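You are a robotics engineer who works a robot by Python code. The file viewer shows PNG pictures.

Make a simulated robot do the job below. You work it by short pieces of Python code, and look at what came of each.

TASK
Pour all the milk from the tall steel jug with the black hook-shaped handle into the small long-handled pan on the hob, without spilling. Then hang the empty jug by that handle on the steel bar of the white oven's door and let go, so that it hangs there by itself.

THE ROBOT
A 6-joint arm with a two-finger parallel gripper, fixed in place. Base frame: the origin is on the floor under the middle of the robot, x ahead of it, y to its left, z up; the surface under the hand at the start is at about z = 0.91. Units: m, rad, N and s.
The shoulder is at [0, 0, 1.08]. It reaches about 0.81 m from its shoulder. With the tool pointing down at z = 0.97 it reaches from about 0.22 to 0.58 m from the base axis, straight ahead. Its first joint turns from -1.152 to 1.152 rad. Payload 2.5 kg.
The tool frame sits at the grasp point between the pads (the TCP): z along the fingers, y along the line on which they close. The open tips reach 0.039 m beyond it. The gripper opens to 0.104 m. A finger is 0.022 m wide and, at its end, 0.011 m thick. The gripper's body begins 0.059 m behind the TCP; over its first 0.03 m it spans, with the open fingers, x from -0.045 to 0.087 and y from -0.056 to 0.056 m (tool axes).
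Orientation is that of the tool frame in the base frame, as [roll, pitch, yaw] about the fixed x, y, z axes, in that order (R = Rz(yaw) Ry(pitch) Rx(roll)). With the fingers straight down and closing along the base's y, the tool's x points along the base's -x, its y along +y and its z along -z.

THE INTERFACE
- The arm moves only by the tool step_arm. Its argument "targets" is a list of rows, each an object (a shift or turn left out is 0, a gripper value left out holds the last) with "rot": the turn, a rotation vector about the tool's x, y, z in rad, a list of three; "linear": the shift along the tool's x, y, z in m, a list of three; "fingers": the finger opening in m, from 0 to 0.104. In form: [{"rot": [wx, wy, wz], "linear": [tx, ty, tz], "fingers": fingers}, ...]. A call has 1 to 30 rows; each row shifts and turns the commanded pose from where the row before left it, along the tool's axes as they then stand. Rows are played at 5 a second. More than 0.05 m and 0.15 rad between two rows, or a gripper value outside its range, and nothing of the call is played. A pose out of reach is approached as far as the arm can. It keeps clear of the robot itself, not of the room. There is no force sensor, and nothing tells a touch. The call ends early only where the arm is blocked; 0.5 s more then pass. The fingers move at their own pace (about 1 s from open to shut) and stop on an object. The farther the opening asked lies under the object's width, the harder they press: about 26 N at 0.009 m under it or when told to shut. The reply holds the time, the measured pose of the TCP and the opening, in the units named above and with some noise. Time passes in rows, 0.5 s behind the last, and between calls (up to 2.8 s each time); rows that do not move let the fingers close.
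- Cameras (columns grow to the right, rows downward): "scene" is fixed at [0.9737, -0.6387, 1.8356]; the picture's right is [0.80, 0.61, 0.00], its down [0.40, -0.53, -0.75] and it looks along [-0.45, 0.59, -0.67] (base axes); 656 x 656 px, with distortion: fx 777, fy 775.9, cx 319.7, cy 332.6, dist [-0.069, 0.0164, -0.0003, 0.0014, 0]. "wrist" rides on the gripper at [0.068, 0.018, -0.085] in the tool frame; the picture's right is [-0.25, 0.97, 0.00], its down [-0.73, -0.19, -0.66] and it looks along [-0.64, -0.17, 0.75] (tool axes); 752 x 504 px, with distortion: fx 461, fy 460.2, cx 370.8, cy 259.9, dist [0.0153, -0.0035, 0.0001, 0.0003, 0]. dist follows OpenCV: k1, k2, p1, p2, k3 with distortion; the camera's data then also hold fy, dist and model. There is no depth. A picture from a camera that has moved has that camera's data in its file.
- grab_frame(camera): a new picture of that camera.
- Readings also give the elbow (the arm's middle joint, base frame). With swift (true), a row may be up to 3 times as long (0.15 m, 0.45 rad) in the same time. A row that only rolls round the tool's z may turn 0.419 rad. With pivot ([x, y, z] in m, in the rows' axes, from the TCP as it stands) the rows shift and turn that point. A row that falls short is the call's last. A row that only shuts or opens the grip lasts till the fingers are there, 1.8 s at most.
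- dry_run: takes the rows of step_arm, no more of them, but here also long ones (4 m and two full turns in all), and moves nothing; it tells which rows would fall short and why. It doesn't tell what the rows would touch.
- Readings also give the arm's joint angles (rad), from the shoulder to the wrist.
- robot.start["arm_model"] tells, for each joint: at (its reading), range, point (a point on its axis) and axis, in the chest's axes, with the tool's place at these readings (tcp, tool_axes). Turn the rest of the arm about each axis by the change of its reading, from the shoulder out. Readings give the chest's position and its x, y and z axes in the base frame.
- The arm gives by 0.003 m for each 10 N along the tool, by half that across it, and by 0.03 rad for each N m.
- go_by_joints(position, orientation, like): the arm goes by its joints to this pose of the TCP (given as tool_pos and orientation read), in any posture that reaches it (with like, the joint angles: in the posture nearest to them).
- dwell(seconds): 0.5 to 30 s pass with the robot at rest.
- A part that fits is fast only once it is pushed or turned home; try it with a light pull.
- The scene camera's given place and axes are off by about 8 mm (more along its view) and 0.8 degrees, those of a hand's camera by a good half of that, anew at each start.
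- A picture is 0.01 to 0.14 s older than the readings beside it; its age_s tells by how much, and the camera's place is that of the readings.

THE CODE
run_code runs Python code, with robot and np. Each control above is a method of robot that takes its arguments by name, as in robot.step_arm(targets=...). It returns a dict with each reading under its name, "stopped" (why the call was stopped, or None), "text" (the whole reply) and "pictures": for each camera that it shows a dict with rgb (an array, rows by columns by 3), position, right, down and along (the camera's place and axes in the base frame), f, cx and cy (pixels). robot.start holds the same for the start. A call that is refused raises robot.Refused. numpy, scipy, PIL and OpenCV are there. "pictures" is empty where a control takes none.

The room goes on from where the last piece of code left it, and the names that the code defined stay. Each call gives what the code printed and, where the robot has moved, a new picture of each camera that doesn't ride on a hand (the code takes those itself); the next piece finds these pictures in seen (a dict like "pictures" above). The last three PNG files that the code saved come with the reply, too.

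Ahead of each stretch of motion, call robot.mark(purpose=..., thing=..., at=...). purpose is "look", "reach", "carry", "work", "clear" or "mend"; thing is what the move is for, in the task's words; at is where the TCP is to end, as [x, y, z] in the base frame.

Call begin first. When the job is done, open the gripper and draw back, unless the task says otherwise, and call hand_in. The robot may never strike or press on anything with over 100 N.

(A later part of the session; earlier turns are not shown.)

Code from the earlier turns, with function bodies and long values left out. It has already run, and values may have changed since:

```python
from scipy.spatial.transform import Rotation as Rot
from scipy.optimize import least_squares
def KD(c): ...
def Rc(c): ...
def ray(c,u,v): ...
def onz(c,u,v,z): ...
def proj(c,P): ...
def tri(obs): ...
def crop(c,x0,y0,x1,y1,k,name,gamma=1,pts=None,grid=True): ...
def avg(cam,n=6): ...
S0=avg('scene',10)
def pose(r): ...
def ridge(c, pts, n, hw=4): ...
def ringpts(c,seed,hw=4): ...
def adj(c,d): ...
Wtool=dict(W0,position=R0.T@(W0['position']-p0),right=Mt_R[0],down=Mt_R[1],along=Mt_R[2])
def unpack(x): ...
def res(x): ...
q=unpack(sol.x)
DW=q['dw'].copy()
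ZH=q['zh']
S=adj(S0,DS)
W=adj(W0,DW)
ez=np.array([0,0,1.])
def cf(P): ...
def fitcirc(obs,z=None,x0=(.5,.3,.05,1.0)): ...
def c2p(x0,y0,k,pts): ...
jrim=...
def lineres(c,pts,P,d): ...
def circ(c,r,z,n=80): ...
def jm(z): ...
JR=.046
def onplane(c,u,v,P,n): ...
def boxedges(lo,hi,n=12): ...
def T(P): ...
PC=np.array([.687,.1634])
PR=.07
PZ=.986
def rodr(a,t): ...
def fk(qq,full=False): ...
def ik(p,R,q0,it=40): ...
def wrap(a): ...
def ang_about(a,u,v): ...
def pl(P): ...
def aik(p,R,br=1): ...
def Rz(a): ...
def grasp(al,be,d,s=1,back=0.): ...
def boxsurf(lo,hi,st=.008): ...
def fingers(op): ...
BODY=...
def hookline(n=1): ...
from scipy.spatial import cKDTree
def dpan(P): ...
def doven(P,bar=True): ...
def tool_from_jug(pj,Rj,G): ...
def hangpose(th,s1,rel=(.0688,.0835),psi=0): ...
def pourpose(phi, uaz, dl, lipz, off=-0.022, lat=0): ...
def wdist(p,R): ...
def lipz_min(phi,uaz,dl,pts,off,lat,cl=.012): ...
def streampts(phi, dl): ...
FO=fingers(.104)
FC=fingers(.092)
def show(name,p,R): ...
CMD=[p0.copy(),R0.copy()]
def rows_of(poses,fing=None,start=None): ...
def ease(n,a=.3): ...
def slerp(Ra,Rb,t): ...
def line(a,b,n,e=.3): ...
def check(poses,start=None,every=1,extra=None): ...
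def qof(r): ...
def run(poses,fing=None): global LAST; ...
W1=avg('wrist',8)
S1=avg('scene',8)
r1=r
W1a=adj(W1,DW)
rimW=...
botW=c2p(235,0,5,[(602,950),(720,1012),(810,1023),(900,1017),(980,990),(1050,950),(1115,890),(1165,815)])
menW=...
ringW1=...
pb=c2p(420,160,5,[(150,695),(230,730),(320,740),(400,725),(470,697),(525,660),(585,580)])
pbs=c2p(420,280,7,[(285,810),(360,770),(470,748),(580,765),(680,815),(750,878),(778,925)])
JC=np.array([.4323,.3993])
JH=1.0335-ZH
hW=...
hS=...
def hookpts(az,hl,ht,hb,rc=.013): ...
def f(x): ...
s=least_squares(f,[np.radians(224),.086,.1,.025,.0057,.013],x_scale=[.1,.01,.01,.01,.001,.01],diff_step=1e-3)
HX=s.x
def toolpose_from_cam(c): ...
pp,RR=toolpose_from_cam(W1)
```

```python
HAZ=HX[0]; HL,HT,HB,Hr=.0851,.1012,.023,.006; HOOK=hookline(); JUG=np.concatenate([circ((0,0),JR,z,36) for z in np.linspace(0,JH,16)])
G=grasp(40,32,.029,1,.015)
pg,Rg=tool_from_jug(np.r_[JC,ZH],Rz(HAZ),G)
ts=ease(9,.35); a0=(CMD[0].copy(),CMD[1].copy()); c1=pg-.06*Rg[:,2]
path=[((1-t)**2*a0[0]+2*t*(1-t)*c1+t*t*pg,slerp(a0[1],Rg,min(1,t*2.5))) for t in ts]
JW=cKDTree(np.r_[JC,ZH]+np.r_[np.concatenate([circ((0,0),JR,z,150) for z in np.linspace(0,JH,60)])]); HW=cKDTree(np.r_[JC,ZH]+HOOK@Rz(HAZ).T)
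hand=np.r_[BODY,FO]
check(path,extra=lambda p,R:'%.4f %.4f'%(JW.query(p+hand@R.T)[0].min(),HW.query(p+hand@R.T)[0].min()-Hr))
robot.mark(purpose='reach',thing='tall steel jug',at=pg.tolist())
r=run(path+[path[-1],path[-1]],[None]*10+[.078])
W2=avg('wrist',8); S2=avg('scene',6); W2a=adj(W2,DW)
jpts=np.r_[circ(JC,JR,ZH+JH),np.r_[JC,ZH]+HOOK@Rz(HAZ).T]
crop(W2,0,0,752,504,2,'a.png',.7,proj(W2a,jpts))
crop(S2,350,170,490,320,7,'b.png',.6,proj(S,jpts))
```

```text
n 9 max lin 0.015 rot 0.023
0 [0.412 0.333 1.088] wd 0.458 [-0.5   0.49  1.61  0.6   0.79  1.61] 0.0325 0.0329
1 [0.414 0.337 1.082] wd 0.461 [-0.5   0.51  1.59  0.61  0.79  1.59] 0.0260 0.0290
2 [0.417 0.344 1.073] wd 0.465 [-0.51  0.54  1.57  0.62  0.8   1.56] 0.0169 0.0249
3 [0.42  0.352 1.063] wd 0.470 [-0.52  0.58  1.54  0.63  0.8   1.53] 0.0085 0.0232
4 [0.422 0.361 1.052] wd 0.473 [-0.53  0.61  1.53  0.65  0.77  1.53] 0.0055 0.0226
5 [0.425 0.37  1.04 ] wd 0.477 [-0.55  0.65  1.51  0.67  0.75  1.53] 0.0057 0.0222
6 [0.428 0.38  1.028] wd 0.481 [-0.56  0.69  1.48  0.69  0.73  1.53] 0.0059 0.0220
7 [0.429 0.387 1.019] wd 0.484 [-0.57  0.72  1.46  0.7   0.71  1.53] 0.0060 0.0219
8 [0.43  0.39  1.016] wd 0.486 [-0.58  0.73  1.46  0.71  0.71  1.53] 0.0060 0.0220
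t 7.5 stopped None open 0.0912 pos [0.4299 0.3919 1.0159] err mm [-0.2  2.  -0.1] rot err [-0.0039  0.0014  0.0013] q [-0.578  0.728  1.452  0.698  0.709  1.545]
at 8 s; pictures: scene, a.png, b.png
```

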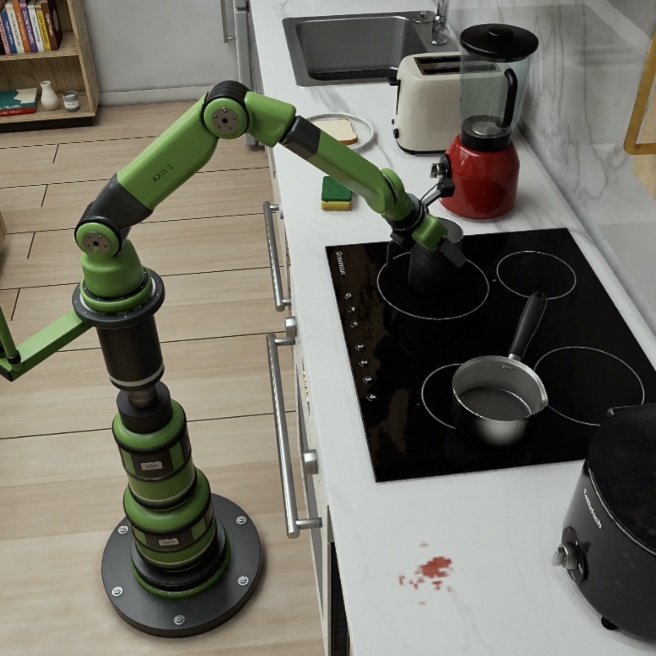

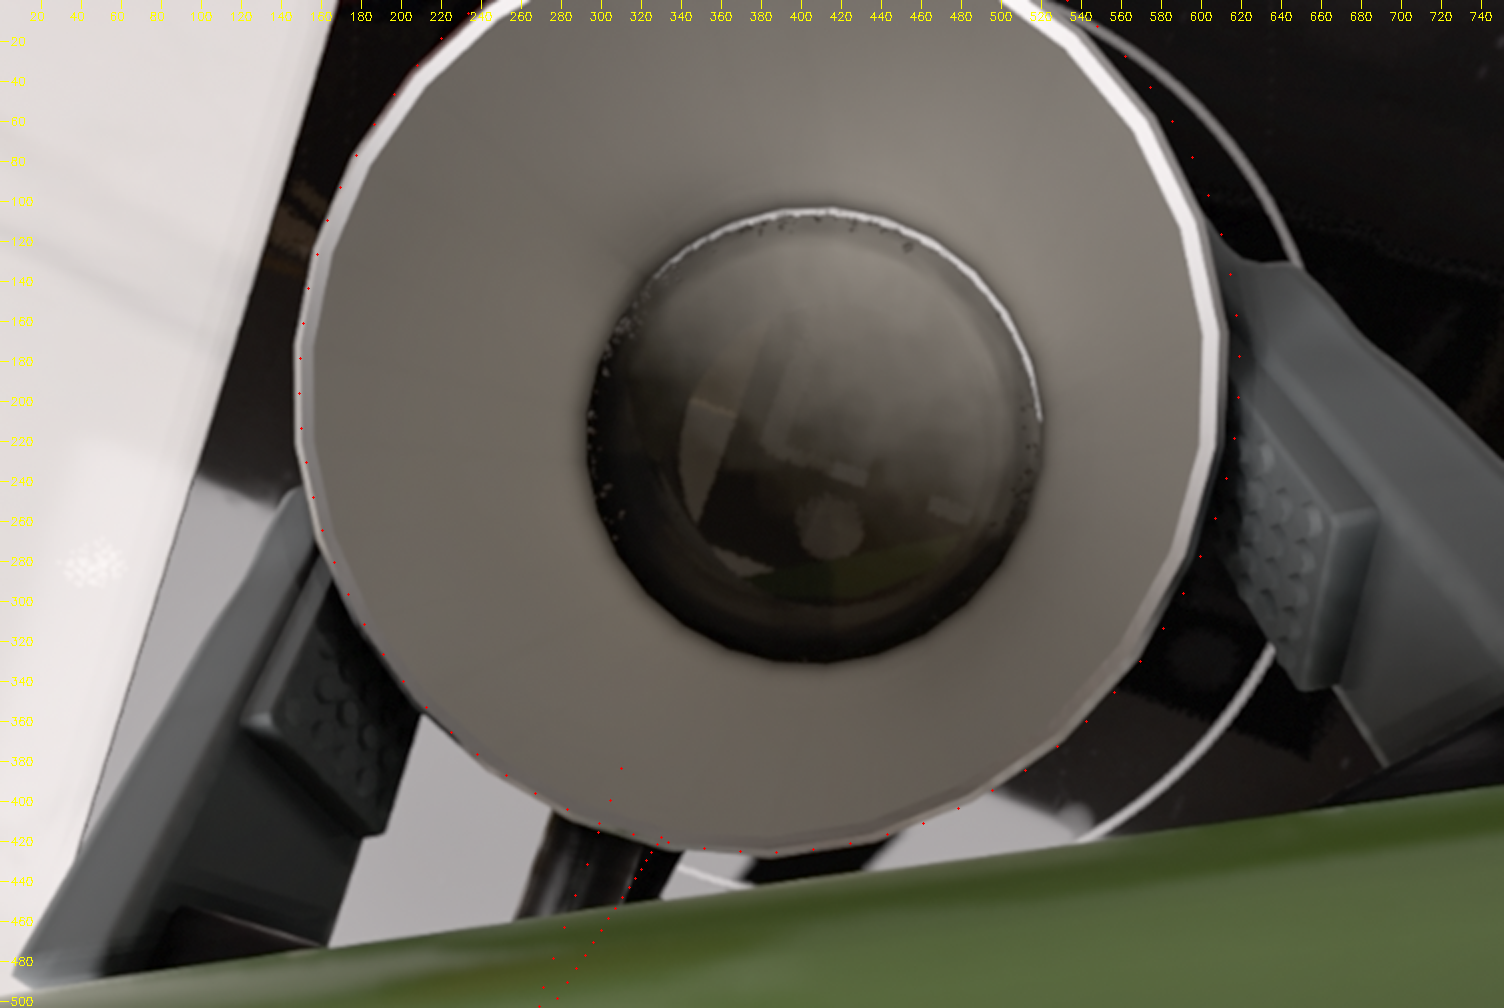

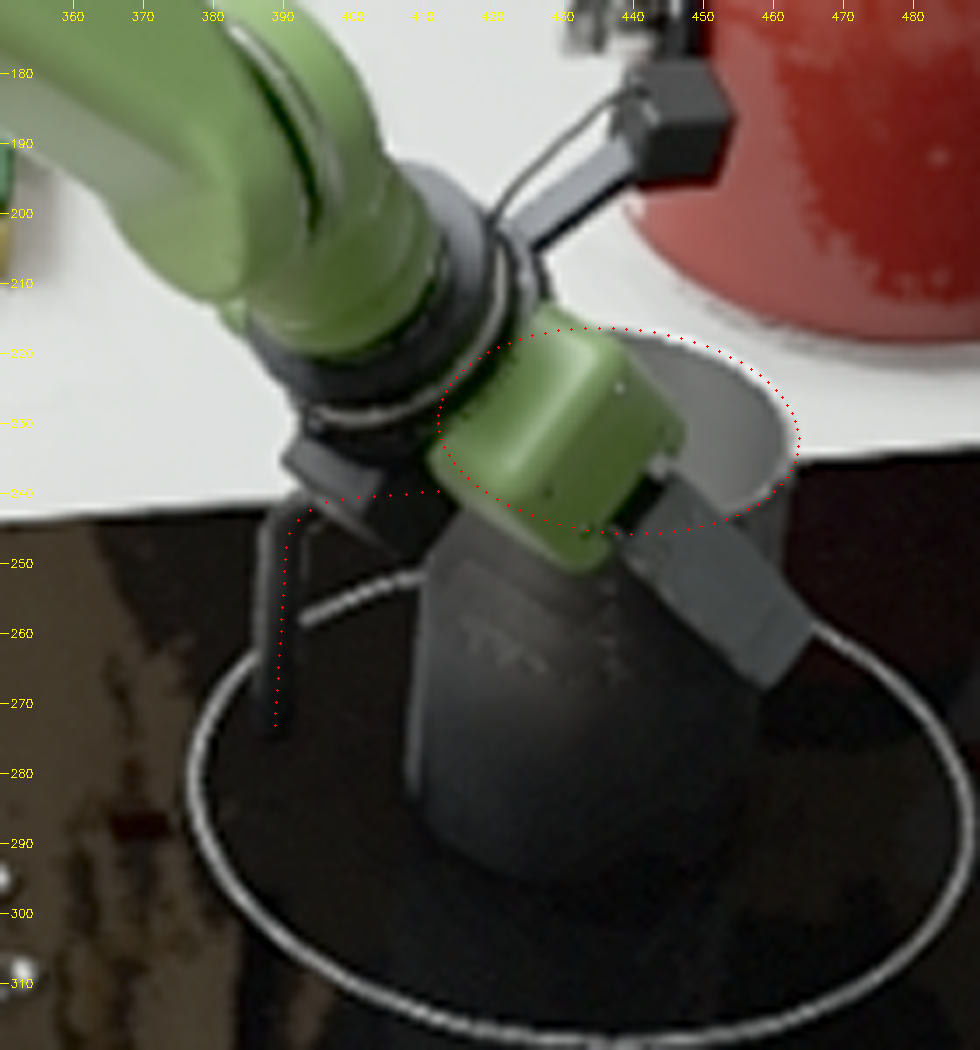

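```python
from scipy.ndimage import map_coordinates
def rimridge(c):
    seed=np.array([(245,6),(207,40),(180,80),(160,125),(151,172),(152,220),(164,266),(185,312),(213,351),(248,385),(290,409),(336,422),(386,426),(440,420),(490,400),(532,370),(568,328),(594,276),(605,222),(605,168),(594,112),(572,62),(534,20)],float)
    n=seed-[378,190]; n/=np.linalg.norm(n,axis=1)[:,None]; return seed,n
rim2=np.array([(474,0),(410,72),(350,160),(312,250),(293,345),(296,440),(320,537),(360,628),(420,712),(490,778),(575,826),(670,851),(775,859),(885,845),(985,808),(1072,745),(1145,660),(1200,558),(1225,448),(1229,333),(1207,220),(1158,115),(1080,28)])/2-.5
for z in(1.031,1.0335,1.036): print(z,fitcirc([(W2a,rim2)],z,(.43,.4,.045,1.03)))
pp,RR=toolpose_from_cam(W2); print(pp-CMD[0],Rot.from_matrix(RR@CMD[1].T).as_rotvec())
print(onz(W2a,298,410,ZH+HT),onz(W2a,282.5,455,ZH+HT))
```

```text
1.031 (array([0.4312, 0.3993, 0.0475, 1.    ]), array([ 0.8,  0. ,  0. ,  0.1,  0.2, -0.1, -0.5, -0.5, -0.3,  0.1,  0.2,
       -0.2, -0.2,  0.2,  0.6,  0.4,  0.2,  0.1, -0.3, -0.3, -0.2, -0.1,
       -0.4,  0. ]))
1.0335 (array([0.4315, 0.3989, 0.0462, 1.    ]), array([ 0.8,  0. ,  0. ,  0.1,  0.2, -0.1, -0.5, -0.5, -0.3,  0.1,  0.2,
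       -0.2, -0.2,  0.2,  0.6,  0.4,  0.2,  0.1, -0.3, -0.3, -0.2, -0.1,
       -0.4,  0. ]))
1.036 (array([0.4318, 0.3985, 0.0449, 1.    ]), array([ 0.8,  0. ,  0. ,  0.1,  0.2, -0.1, -0.5, -0.4, -0.3,  0.1,  0.2,
       -0.2, -0.2,  0.2,  0.6,  0.4,  0.2,  0.1, -0.3, -0.3, -0.2, -0.1,
       -0.4,  0. ]))
[-0.0009  0.0001 -0.002 ] [-0.0036  0.0003 -0.0002]
[0.3941 0.3623 1.018 ] [0.3858 0.3539 1.018 ]
at 8 s; pictures: none, as the robot has not moved
```

```python
pt_=CMD[0]+[-.0004,.0017,-.0005]; Rt_=Rot.from_rotvec([-.0036,.0005,0]).as_matrix()@CMD[1]
pj0=np.array([.4315,.3989,ZH]); Rj0=Rz(np.radians(224.6))
G=(Rj0.T@(pt_-pj0),Rj0.T@Rt_)
def jug_from_tool(p,R): Rj=R@G[1].T; return p-Rj@G[0],Rj
print('cooker base',[np.round(onz(W,*p,.925)[:2],3) for p in [(378,405),(400,380),(450,367),(500,385),(522,415)]])
CK=fitcirc([(W,[(380,402),(400,380),(450,367),(500,385),(520,412)])],.925,(1,.05,.1,1))[0]; print(CK)
for z in(1.06,1.08,1.1,1.12): print(z,fitcirc([(S,[(655,404),(620,415),(597,435),(587,462),(595,490),(620,525),(655,550)])],z,(1,.05,.1,1))[0])
def dcook(P):
    d1=np.hypot(np.clip(np.hypot(P[:,0]-.985,P[:,1]-.045)-.125,0,None),np.clip(P[:,2]-1.13,0,None))
    return np.minimum(d1,np.linalg.norm(P-[.875,.125,1.08],axis=1)-.035)
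from scipy.interpolate import PchipInterpolator as PI, CubicSpline
UAZ=125
def jpose(c,phi,yaw,uaz=UAZ):
    u=np.array([np.cos(np.radians(uaz)),np.sin(np.radians(uaz)),0]); Rj=rodr(np.cross(ez,u),np.radians(phi))@Rz(np.radians(yaw)); return c-Rj[:,2]*JH,Rj
lipz=PI([55,65,75,85,95,105,120],[.056,.047,.039,.033,.03,.03,.032]); yawf=PI([55,65,75,85,95,105,120],[208,212,217,222,227,230,233]); offf=PI([55,75,90,105,120],[-.02,-.02,-.016,-.008,-.004])
def pourj(phi): return pourpose(phi,UAZ,UAZ-float(yawf(phi)),PZ+float(lipz(phi)),float(offf(phi)),.005)
pj,Rj=pourj(58); cE=pj+Rj[:,2]*JH; print(cE)
pjs,Rjs=jug_from_tool(*CMD); c0=pjs+Rjs[:,2]*JH
K=np.array([[*c0,0,224.6],[*(c0+[.003,-.006,.04]),0,224],[.485,.305,1.122,6,219],[.575,.19,1.135,24,212],[.66,.135,1.113,44,208],[*cE,58,float(yawf(58))]])
tk=np.array([0,.12,.37,.62,.83,1]); sp=CubicSpline(tk,K,bc_type='natural')
carry=[]
for t in ease(30,.25):
    k=sp(t); carry.append(tool_from_jug(*jpose(k[:3],max(0,k[3]),k[4]),G))
Hj=np.r_[G[0]+np.r_[BODY,FC]@G[1].T,JUG,HOOK]
def ex(p,R):
    pj,Rj=jug_from_tool(p,R); X=pj+Hj@Rj.T; return 'tilt %.0f pan %.3f cook %.3f'%(np.degrees(np.arccos(Rj[2,2])),dpan(X).min(),dcook(X).min())
check(carry,extra=ex)
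phis=58+(113-58)*np.cumsum(np.r_[1,2,2.2,2,[1.5]*16,1.8,2.2,2.6,3,3,3,2.8,2.4,1.6,.8])/np.sum(np.r_[1,2,2.2,2,[1.5]*16,1.8,2.2,2.6,3,3,3,2.8,2.4,1.6,.8])
pour=[tool_from_jug(*pourj(ph),G) for ph in phis]
check(pour,start=carry[-1],every=2,extra=ex)
print(robot.dry_run(targets=rows_of(carry))['text'])
```

```text
cooker base [array([ 0.937, -0.044]), array([0.877, 0.007]), array([0.865, 0.087]), array([0.933, 0.156]), array([1.033, 0.185])]
[0.9886 0.061  0.1203 1.    ]
1.06 [0.9815 0.0971 0.1258 1.    ]
1.08 [0.9813 0.0782 0.1226 1.    ]
1.1 [0.9812 0.0593 0.1193 1.    ]
1.12 [0.9811 0.0405 0.1161 1.    ]
[0.7084 0.1242 1.0782]
n 30 max lin 0.025 rot 0.071
code25:27: RuntimeWarning: invalid value encountered in arccos
  pj,Rj=jug_from_tool(p,R); X=pj+Hj@Rj.T; return 'tilt %.0f pan %.3f cook %.3f'%(np.degrees(np.arccos(Rj[2,2])),dpan(X).min(),dcook(X).min())
0 [0.43  0.39  1.018] wd 0.487 [-0.58  0.72  1.45  0.69  0.71  1.55] tilt nan pan 0.002 cook 0.407
1 [0.43  0.39  1.022] wd 0.487 [-0.58  0.72  1.45  0.68  0.72  1.56] tilt nan pan 0.006 cook 0.407
2 [0.43  0.39  1.029] wd 0.489 [-0.58  0.71  1.44  0.65  0.73  1.58] tilt nan pan 0.014 cook 0.407
3 [0.431 0.389 1.038] wd 0.491 [-0.58  0.69  1.43  0.62  0.75  1.61] tilt nan pan 0.023 cook 0.407
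4 [0.432 0.386 1.049] wd 0.493 [-0.57  0.68  1.42  0.59  0.78  1.63] tilt nan pan 0.034 cook 0.406
5 [0.434 0.382 1.06 ] wd 0.495 [-0.56  0.66  1.41  0.56  0.8   1.66] tilt 0 pan 0.045 cook 0.404
6 [0.439 0.373 1.071] wd 0.497 [-0.54  0.64  1.39  0.52  0.83  1.67] tilt 0 pan 0.055 cook 0.398
7 [0.445 0.361 1.08 ] wd 0.498 [-0.52  0.63  1.39  0.49  0.86  1.68] tilt 1 pan 0.063 cook 0.388
8 [0.453 0.347 1.088] wd 0.500 [-0.49  0.61  1.38  0.45  0.88  1.69] tilt 2 pan 0.070 cook 0.376
9 [0.463 0.33  1.094] wd 0.502 [-0.46  0.6   1.36  0.41  0.9   1.7 ] tilt 3 pan 0.076 cook 0.362
10 [0.474 0.312 1.1  ] wd 0.504 [-0.43  0.59  1.35  0.37  0.92  1.7 ] tilt 5 pan 0.081 cook 0.345
11 [0.486 0.293 1.105] wd 0.507 [-0.4   0.59  1.33  0.33  0.94  1.7 ] tilt 6 pan 0.085 cook 0.326
12 [0.499 0.272 1.11 ] wd 0.510 [-0.36  0.58  1.31  0.28  0.95  1.71] tilt 9 pan 0.088 cook 0.306
13 [0.513 0.252 1.114] wd 0.515 [-0.33  0.59  1.28  0.23  0.96  1.71] tilt 11 pan 0.073 cook 0.286
14 [0.528 0.232 1.117] wd 0.519 [-0.3   0.6   1.25  0.17  0.96  1.72] tilt 14 pan 0.056 cook 0.264
15 [0.543 0.212 1.119] wd 0.524 [-0.28  0.61  1.22  0.12  0.96  1.73] tilt 17 pan 0.046 cook 0.243
16 [0.56  0.194 1.12 ] wd 0.530 [-0.25  0.63  1.18  0.06  0.94  1.74] tilt 21 pan 0.038 cook 0.220
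17 [0.577 0.177 1.12 ] wd 0.535 [-0.24  0.65  1.14  0.01  0.92  1.76] tilt 24 pan 0.029 cook 0.197
18 [0.594 0.161 1.119] wd 0.541 [-0.22  0.68  1.1  -0.05  0.9   1.78] tilt 28 pan 0.022 cook 0.175
19 [0.612 0.148 1.116] wd 0.546 [-0.21  0.71  1.06 -0.12  0.86  1.81] tilt 32 pan 0.019 cook 0.154
20 [0.629 0.136 1.113] wd 0.552 [-0.21  0.75  1.01 -0.18  0.83  1.84] tilt 36 pan 0.017 cook 0.135
21 [0.646 0.127 1.108] wd 0.557 [-0.2   0.79  0.97 -0.25  0.8   1.88] tilt 40 pan 0.014 cook 0.119
22 [0.661 0.12  1.103] wd 0.562 [-0.2   0.84  0.92 -0.32  0.77  1.92] tilt 44 pan 0.010 cook 0.105
23 [0.675 0.114 1.097] wd 0.567 [-0.2   0.88  0.88 -0.39  0.74  1.95] tilt 47 pan 0.009 cook 0.094
24 [0.686 0.111 1.09 ] wd 0.571 [-0.21  0.92  0.84 -0.46  0.72  1.98] tilt 50 pan 0.014 cook 0.085
25 [0.695 0.109 1.084] wd 0.575 [-0.21  0.95  0.8  -0.51  0.71  2.  ] tilt 53 pan 0.016 cook 0.075
26 [0.703 0.108 1.079] wd 0.578 [-0.21  0.99  0.76 -0.56  0.71  2.02] tilt 55 pan 0.017 cook 0.067
27 [0.708 0.107 1.075] wd 0.580 [-0.22  1.01  0.73 -0.6   0.7   2.03] tilt 57 pan 0.018 cook 0.060
28 [0.711 0.107 1.072] wd 0.581 [-0.22  1.03  0.72 -0.62  0.7   2.04] tilt 58 pan 0.016 cook 0.057
29 [0.713 0.106 1.071] wd 0.582 [-0.22  1.03  0.71 -0.62  0.7   2.04] tilt 58 pan 0.015 cook 0.055
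n 30 max lin 0.005 rot 0.056
0 [0.712 0.107 1.071] wd 0.581 [-0.22  1.03  0.72 -0.65  0.7   2.06] tilt 59 pan 0.014 cook 0.055
2 [0.711 0.109 1.071] wd 0.578 [-0.24  1.02  0.76 -0.77  0.67  2.12] tilt 63 pan 0.014 cook 0.055
4 [0.71  0.111 1.07 ] wd 0.576 [-0.26  1.02  0.79 -0.88  0.67  2.18] tilt 67 pan 0.014 cook 0.055
6 [0.709 0.113 1.07 ] wd 0.574 [-0.27  1.02  0.8  -0.96  0.67  2.21] tilt 70 pan 0.014 cook 0.056
8 [0.708 0.114 1.069] wd 0.573 [-0.28  1.02  0.82 -1.05  0.68  2.24] tilt 73 pan 0.014 cook 0.057
10 [0.706 0.116 1.069] wd 0.572 [-0.3   1.02  0.83 -1.14  0.7   2.27] tilt 76 pan 0.014 cook 0.057
12 [0.705 0.119 1.068] wd 0.571 [-0.31  1.02  0.84 -1.22  0.72  2.3 ] tilt 79 pan 0.014 cook 0.059
14 [0.703 0.121 1.068] wd 0.569 [-0.33  1.03  0.85 -1.31  0.74  2.32] tilt 82 pan 0.014 cook 0.059
16 [0.701 0.124 1.068] wd 0.569 [-0.34  1.03  0.86 -1.39  0.78  2.34] tilt 85 pan 0.015 cook 0.058
18 [0.699 0.127 1.068] wd 0.568 [-0.36  1.04  0.87 -1.46  0.81  2.35] tilt 88 pan 0.016 cook 0.058
20 [0.697 0.131 1.068] wd 0.568 [-0.38  1.05  0.87 -1.54  0.86  2.35] tilt 91 pan 0.017 cook 0.057
22 [0.693 0.137 1.069] wd 0.567 [-0.4   1.06  0.88 -1.65  0.92  2.35] tilt 96 pan 0.021 cook 0.057
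24 [0.688 0.145 1.07 ] wd 0.565 [-0.43  1.08  0.89 -1.79  1.01  2.37] tilt 102 pan 0.027 cook 0.060
26 [0.683 0.151 1.071] wd 0.564 [-0.46  1.1   0.9  -1.92  1.09  2.37] tilt 108 pan 0.032 cook 0.063
28 [0.68  0.155 1.071] wd 0.564 [-0.47  1.12  0.9  -2.    1.16  2.37] tilt 112 pan 0.033 cook 0.066
29 [0.68  0.156 1.071] wd 0.564 [-0.48  1.13  0.9  -2.02  1.17  2.36] tilt 113 pan 0.032 cook 0.067
every row is in reach
at 8 s; pictures: scene
```

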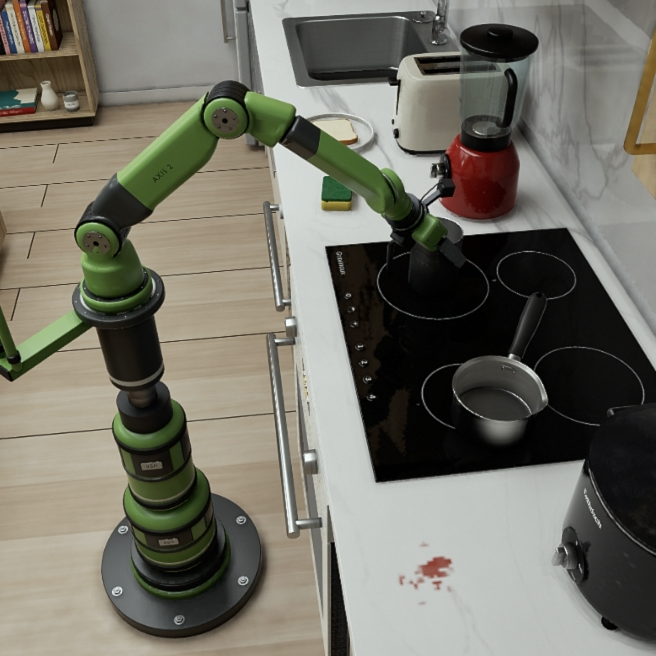

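```python
lipz=PI([55,65,75,85,95,105,120],[.060,.050,.042,.036,.032,.031,.032])
pj,Rj=pourj(57); cE=pj+Rj[:,2]*JH
K=np.array([[*c0,0,224.6],[*(c0+[.003,-.006,.04]),0,224],[.483,.30,1.127,6,219],[.572,.172,1.147,24,212],[.662,.118,1.126,44,208],[*cE,57,float(yawf(57))]])
sp=CubicSpline(tk,K,bc_type='natural'); carry=[]
for t in ease(30,.25):
    k=sp(t); carry.append(tool_from_jug(*jpose(k[:3],max(0,k[3]),k[4]),G))
def ex(p,R):
    pj,Rj=jug_from_tool(p,R); X=pj+Hj@Rj.T; return 'tilt %.0f pan %.3f cook %.3f'%(np.degrees(np.arccos(min(1,Rj[2,2]))),dpan(X).min(),dcook(X).min())
cl=[dpan(jug_from_tool(p,R)[0]+Hj@jug_from_tool(p,R)[1].T).min() for p,R in carry]; print(np.round(cl,3)); print(max(wdist(*c) for c in carry))
dr=robot.dry_run(targets=rows_of(carry))['text']; print(dr)
if min(cl[5:])>.015 and dr=='every row is in reach':
    robot.mark(purpose='carry',thing='tall steel jug to the small pan',at=carry[-1][0].tolist())
    r=run(carry)
    W3=avg('wrist',6); S3=avg('scene',6); W3a=adj(W3,DW)
    pj,Rj=jug_from_tool(*toolpose_from_cam(W3))
    jp=np.r_[pj+np.r_[circ((0,0),JR,JH),circ((0,0),JR,0),HOOK]@Rj.T,circ(PC,PR,PZ)]
    crop(W3,0,0,752,504,2,'a.png',.7,proj(W3a,jp))
    crop(S3,420,290,620,490,5,'b.png',.6,proj(S,jp))
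```

```text
[0.002 0.006 0.014 0.023 0.034 0.045 0.055 0.065 0.073 0.079 0.085 0.09
 0.095 0.076 0.062 0.054 0.047 0.04  0.035 0.032 0.03  0.027 0.025 0.027
 0.028 0.026 0.024 0.022 0.02  0.018]
0.5836567675980602
every row is in reach
t 13.8 stopped None open 0.0912 pos [0.7119 0.1058 1.0737] err mm [-0.9 -0.1 -1.6] rot err [ 0.0004 -0.0041  0.0032] q [-0.213  1.025  0.712 -0.592  0.703  2.026]
at 15 s; pictures: scene, a.png, b.png
```

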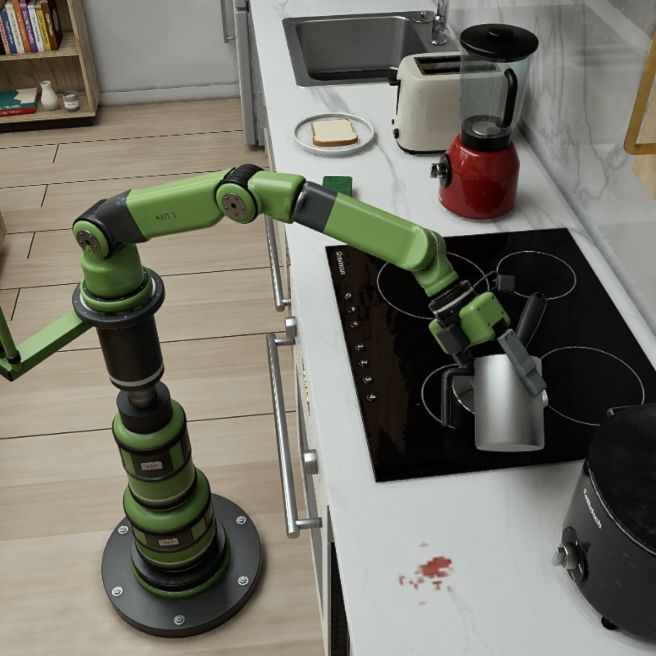

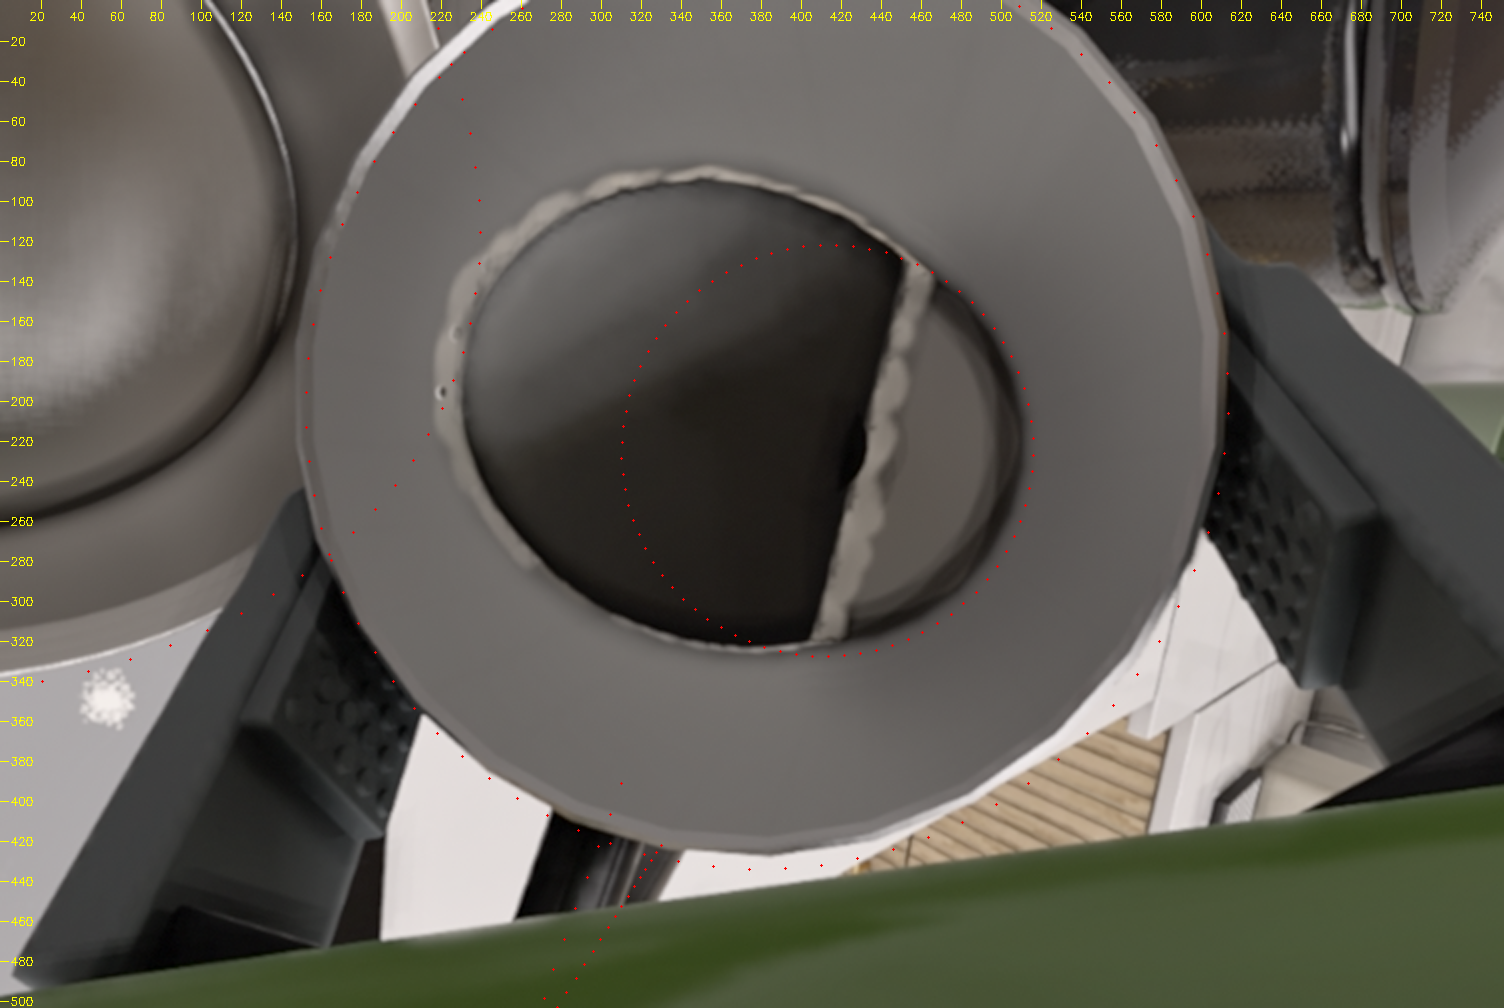

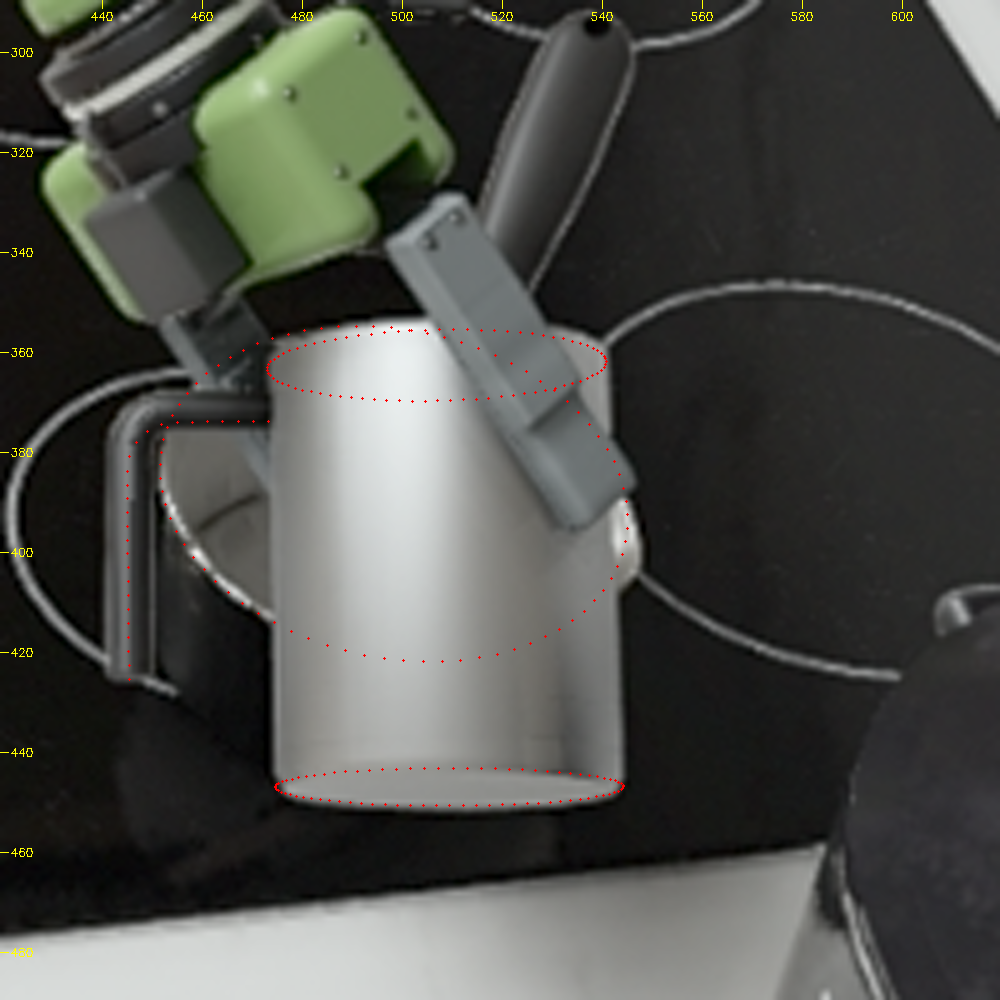

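```python
wv=np.r_[1,2,2.2,1.9,[1.45]*17,1.8,2.3,2.8,3.2,3.2,3,2.6,1.8,.9]
phis=57+(113-57)*np.cumsum(wv)/wv.sum(); print(np.round(phis,1))
pour=[tool_from_jug(*pourj(ph),G) for ph in phis]
check(pour,every=5,extra=ex)
dr=robot.dry_run(targets=rows_of(pour))['text']; print(dr)
if dr=='every row is in reach':
    robot.mark(purpose='work',thing='pour the milk into the small pan',at=pour[-1][0].tolist())
    r=run(pour)
    Wq=robot.grab_frame(camera='wrist')['pictures']['wrist']
    robot.dwell(seconds=1.5)
    W4=avg('wrist',4); S4=avg('scene',4)
    crop(Wq,0,0,752,504,1,'c.png',.7,grid=False)
    crop(W4,0,0,752,504,2,'a.png',.7)
    crop(S4,400,260,620,500,5,'b.png',.6)
```

```text
[ 58.   60.1  62.5  64.5  66.   67.5  69.   70.5  72.1  73.6  75.1  76.6
  78.2  79.7  81.2  82.7  84.2  85.8  87.3  88.8  90.3  92.2  94.6  97.6
 100.9 104.3 107.4 110.2 112.1 113. ]
n 30 max lin 0.005 rot 0.061
0 [0.713 0.106 1.075] wd 0.583 [-0.22  1.03  0.7  -0.62  0.72  2.03] tilt 58 pan 0.018 cook 0.055
5 [0.709 0.111 1.073] wd 0.576 [-0.26  1.02  0.78 -0.89  0.68  2.17] tilt 67 pan 0.017 cook 0.056
10 [0.707 0.116 1.072] wd 0.573 [-0.29  1.02  0.82 -1.11  0.7   2.25] tilt 75 pan 0.017 cook 0.057
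15 [0.703 0.122 1.071] wd 0.570 [-0.33  1.03  0.85 -1.32  0.76  2.32] tilt 83 pan 0.017 cook 0.058
20 [0.698 0.13  1.071] wd 0.568 [-0.37  1.04  0.87 -1.51  0.84  2.34] tilt 90 pan 0.019 cook 0.057
25 [0.686 0.147 1.071] wd 0.565 [-0.44  1.09  0.9  -1.83  1.04  2.37] tilt 104 pan 0.029 cook 0.061
29 [0.68  0.156 1.072] wd 0.564 [-0.48  1.13  0.9  -2.02  1.17  2.36] tilt 113 pan 0.032 cook 0.067
every row is in reach
t 21.1 stopped None open 0.0912 pos [0.6792 0.1567 1.0727] err mm [-0.7  0.6  0.9] rot err [ 0.0009  0.0004 -0.0012] q [-0.478  1.126  0.904 -2.018  1.166  2.361]
at 23 s; pictures: scene, c.png, a.png, b.png
```

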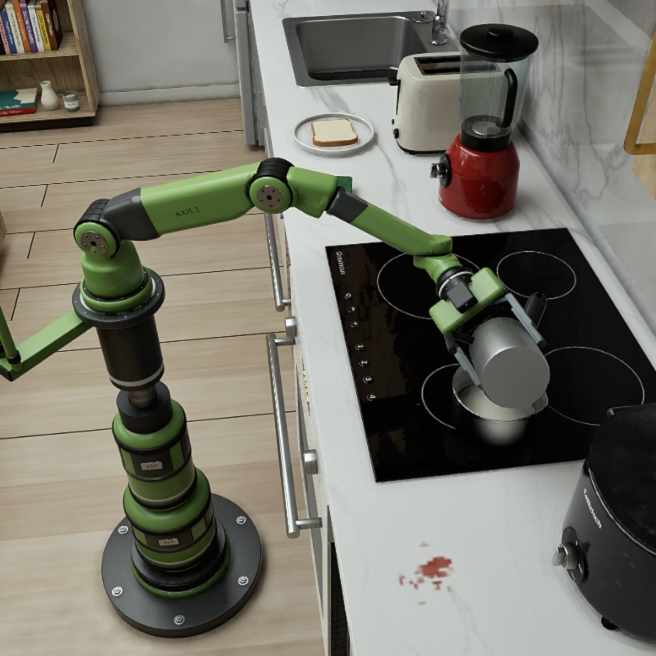

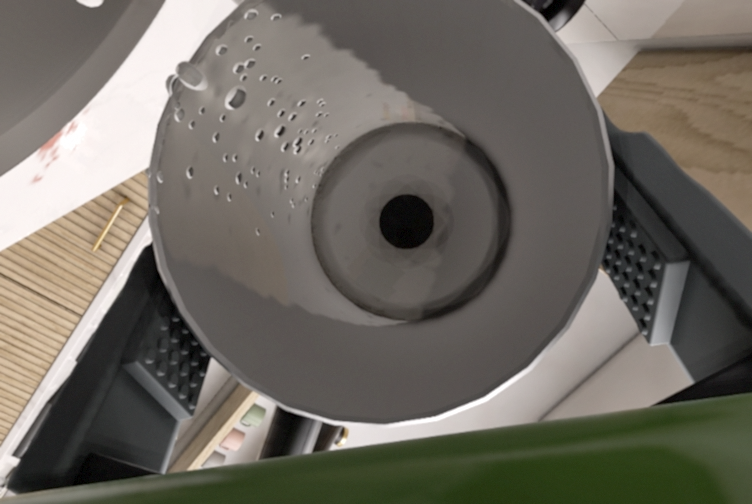

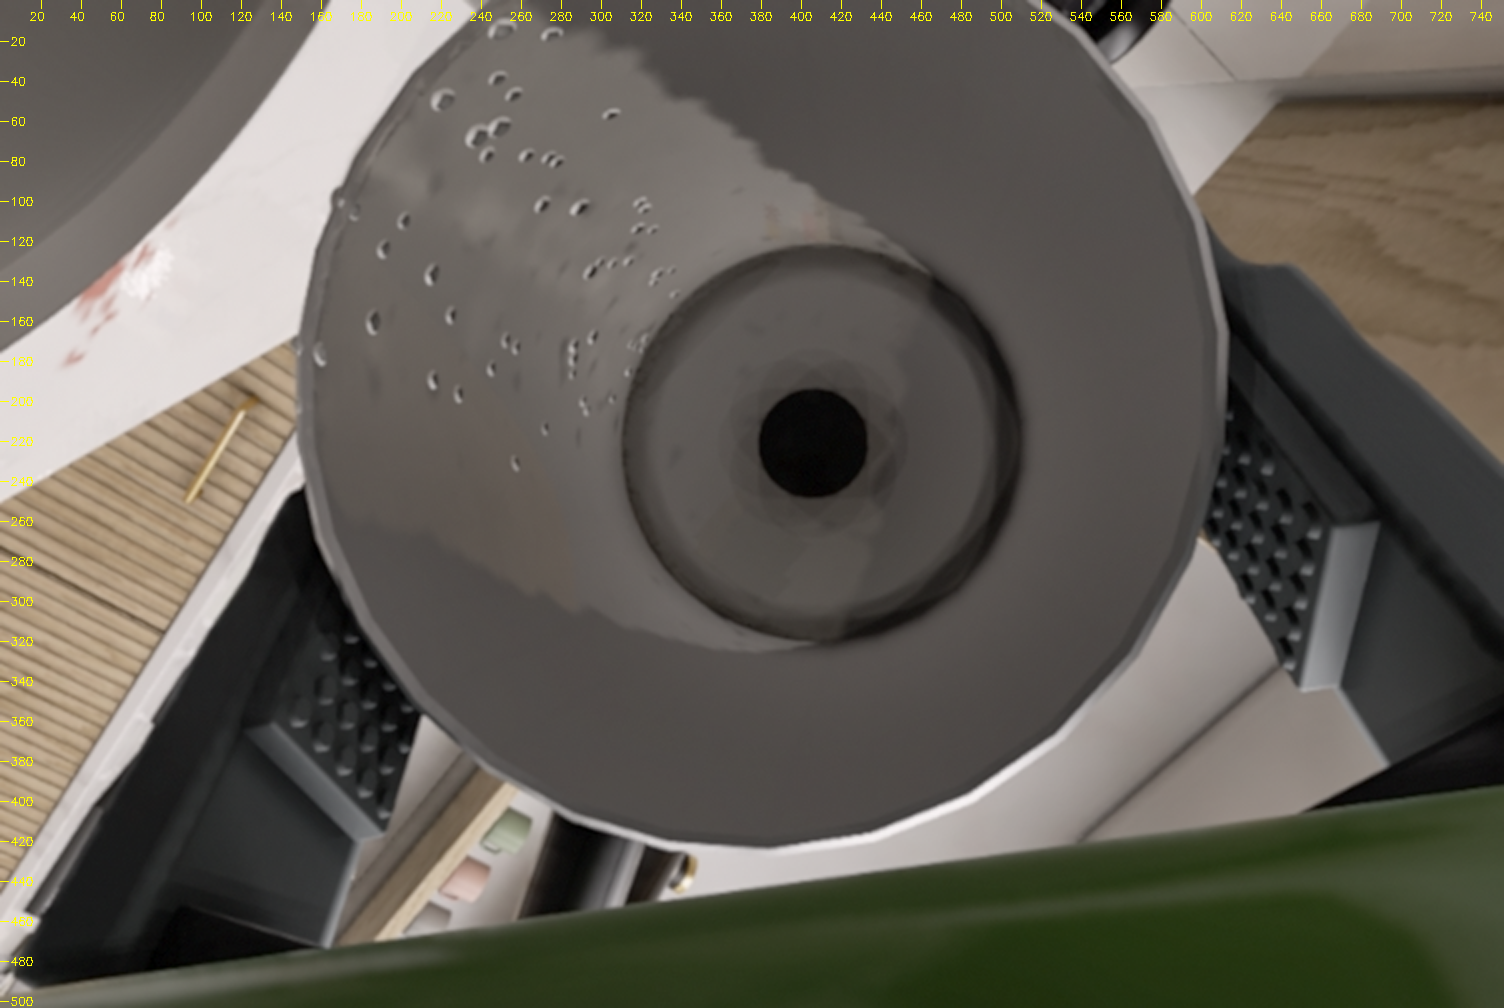

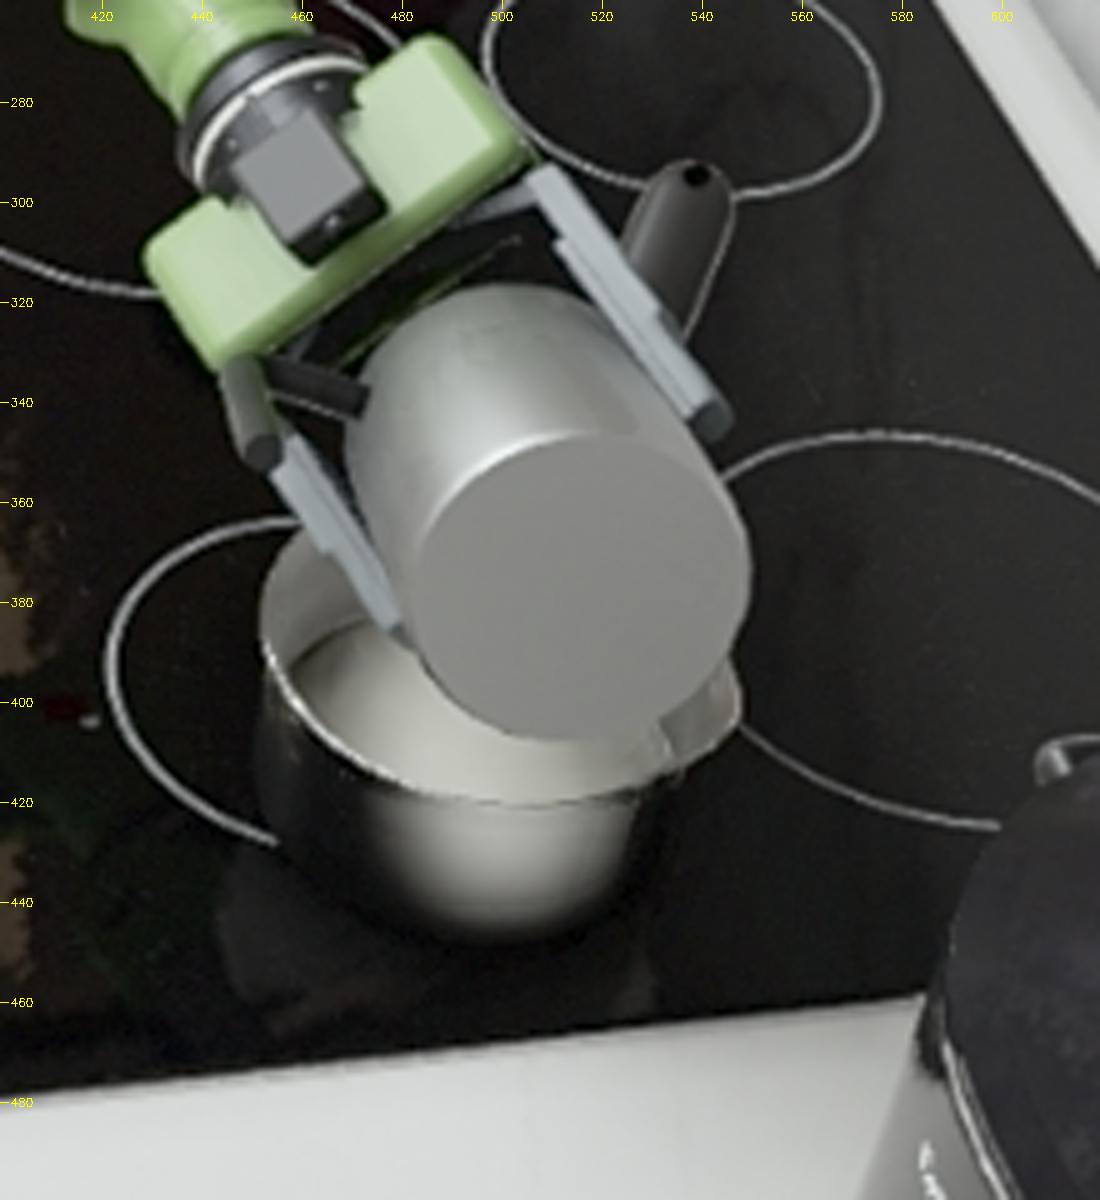

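```python
for a,b in [((293,534.8),(255.6,113.2)),((297,522.8),(265,105.5))]:
    P,e=tri([(S,*a),(W,*b)]); print(cf(P),e)
def jugpts(p,R):
    pj,Rj=jug_from_tool(p,R); return pj+Hj@Rj.T
def armpts(qq):
    p,R,ax,pt=fk(qq,True); return np.linspace(pt[2],pt[4],12)
def ex2(p,R):
    pj,Rj=jug_from_tool(p,R); X=pj+Hj@Rj.T; a=aik(p,R)
    lip=pj+circ((0,0),JR,JH)@Rj.T; lip=lip[lip[:,2].argmin()]
    Xo=X[cf(X)[:,0]>.39]
    return 'tilt %.0f lipoff %.3f pan %.3f cook %.3f oven %.3f col %.3f arm %.3f'%(np.degrees(np.arccos(min(1,Rj[2,2]))),np.hypot(*(lip[:2]-PC)),dpan(Xo).min() if len(Xo) else 9,dcook(X).min(),doven(X).min(),np.hypot(X[:,0],X[:,1]).min(),doven(armpts(a)).min()-.042)
S1_=-.27
for s1 in(-.24,-.27,-.3):
  for th,rel in((20,(.0635,-.035)),(20,(.0635,.03)),(19,(.067,.083))):
    p,R=tool_from_jug(*hangpose(th,s1,rel),G); print(s1,rel,np.round(p,3),np.round(aik(p,R),2),ex2(p,R), 'hand %.3f'%doven(p+BODY@R.T).min())
qa=aik(*CMD); prehang=tool_from_jug(*hangpose(20,S1_,(.0635,-.035)),G); qb=aik(*prehang)
for t in np.linspace(0,1,9):
    p,R=fk(qa+(qb-qa)*t); print(t,np.round(p,3),np.round(cf(p),3),ex2(p,R))
```

```text
[ 0.278  -0.4162  0.7252] [array([ 0.1, -0. ]), array([-0.1,  0. ])]
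[ 0.2859 -0.397   0.7302] [array([-0.4,  0. ]), array([0.5, 0.3])]
-0.24 (0.0635, -0.035) [ 0.293 -0.042  0.843] [-0.16  0.76  2.35 -1.62  0.5   0.24] tilt 20 lipoff 0.497 pan 9.000 cook 0.495 oven 0.029 col 0.224 arm 0.108 hand 0.074
-0.24 (0.0635, 0.03) [ 0.309 -0.026  0.781] [-0.2   0.98  2.22 -1.77  0.5   0.45] tilt 20 lipoff 0.475 pan 9.000 cook 0.479 oven 0.007 col 0.241 arm 0.049 hand 0.049
-0.24 (0.067, 0.083) [ 0.319 -0.016  0.732] [-0.23  1.15  2.08 -1.77  0.51  0.48] tilt 19 lipoff 0.461 pan 9.000 cook 0.469 oven 0.008 col 0.251 arm 0.014 hand 0.015
-0.27 (0.0635, -0.035) [ 0.314 -0.063  0.843] [-0.08  0.77  2.28 -1.58  0.5   0.1 ] tilt 20 lipoff 0.490 pan 9.000 cook 0.475 oven 0.029 col 0.246 arm 0.108 hand 0.074
-0.27 (0.0635, 0.03) [ 0.33  -0.047  0.781] [-0.12  0.98  2.15 -1.72  0.5   0.3 ] tilt 20 lipoff 0.468 pan 9.000 cook 0.458 oven 0.007 col 0.261 arm 0.049 hand 0.049
-0.27 (0.067, 0.083) [ 0.34  -0.037  0.732] [-0.16  1.15  2.02 -1.72  0.51  0.34] tilt 19 lipoff 0.454 pan 9.000 cook 0.448 oven 0.008 col 0.273 arm 0.014 hand 0.015
-0.3 (0.0635, -0.035) [ 0.335 -0.084  0.843] [-0.01  0.78  2.2  -1.51  0.51 -0.05] tilt 20 lipoff 0.485 pan 9.000 cook 0.456 oven 0.029 col 0.270 arm 0.108 hand 0.074
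-0.3 (0.0635, 0.03) [ 0.351 -0.069  0.781] [-0.05  0.99  2.08 -1.64  0.5   0.15] tilt 20 lipoff 0.463 pan 9.000 cook 0.439 oven 0.007 col 0.284 arm 0.049 hand 0.045
-0.3 (0.067, 0.083) [ 0.362 -0.058  0.732] [-0.09  1.15  1.94 -1.65  0.51  0.18] tilt 19 lipoff 0.448 pan 9.000 cook 0.428 oven 0.008 col 0.295 arm 0.014 hand 0.015
0.0 [0.68  0.156 1.072] [ 0.593 -0.368  1.072] tilt 113 lipoff 0.009 pan 0.032 cook 0.067 oven 0.093 col 0.522 arm 0.143
0.125 [0.667 0.121 1.029] [ 0.559 -0.384  1.029] tilt 113 lipoff 0.045 pan -0.001 cook 0.077 oven 0.048 col 0.502 arm 0.125
0.25 [0.644 0.086 0.987] [ 0.518 -0.393  0.987] tilt 107 lipoff 0.089 pan -0.002 cook 0.108 oven 0.013 col 0.478 arm 0.109
0.375 [0.61  0.051 0.949] [ 0.469 -0.393  0.949] tilt 95 lipoff 0.143 pan -0.022 cook 0.142 oven -0.023 col 0.450 arm 0.095
0.5 [0.566 0.018 0.915] [ 0.415 -0.385  0.915] tilt 81 lipoff 0.206 pan -0.069 cook 0.189 oven -0.069 col 0.418 arm 0.084
0.625 [ 0.513 -0.01   0.886] [ 0.357 -0.369  0.886] tilt 65 lipoff 0.276 pan -0.119 cook 0.245 oven -0.103 col 0.375 arm 0.076
0.75 [ 0.452 -0.034  0.864] [ 0.297 -0.343  0.864] tilt 48 lipoff 0.349 pan 9.000 cook 0.311 oven -0.058 col 0.324 arm 0.072
0.875 [ 0.385 -0.052  0.849] [ 0.237 -0.308  0.849] tilt 32 lipoff 0.422 pan 9.000 cook 0.386 oven -0.010 col 0.285 arm 0.082
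1.0 [ 0.314 -0.063  0.843] [ 0.179 -0.266  0.843] tilt 20 lipoff 0.489 pan 9.000 cook 0.475 oven 0.029 col 0.246 arm 0.108
at 23 s; pictures: none, as the robot has not moved
```

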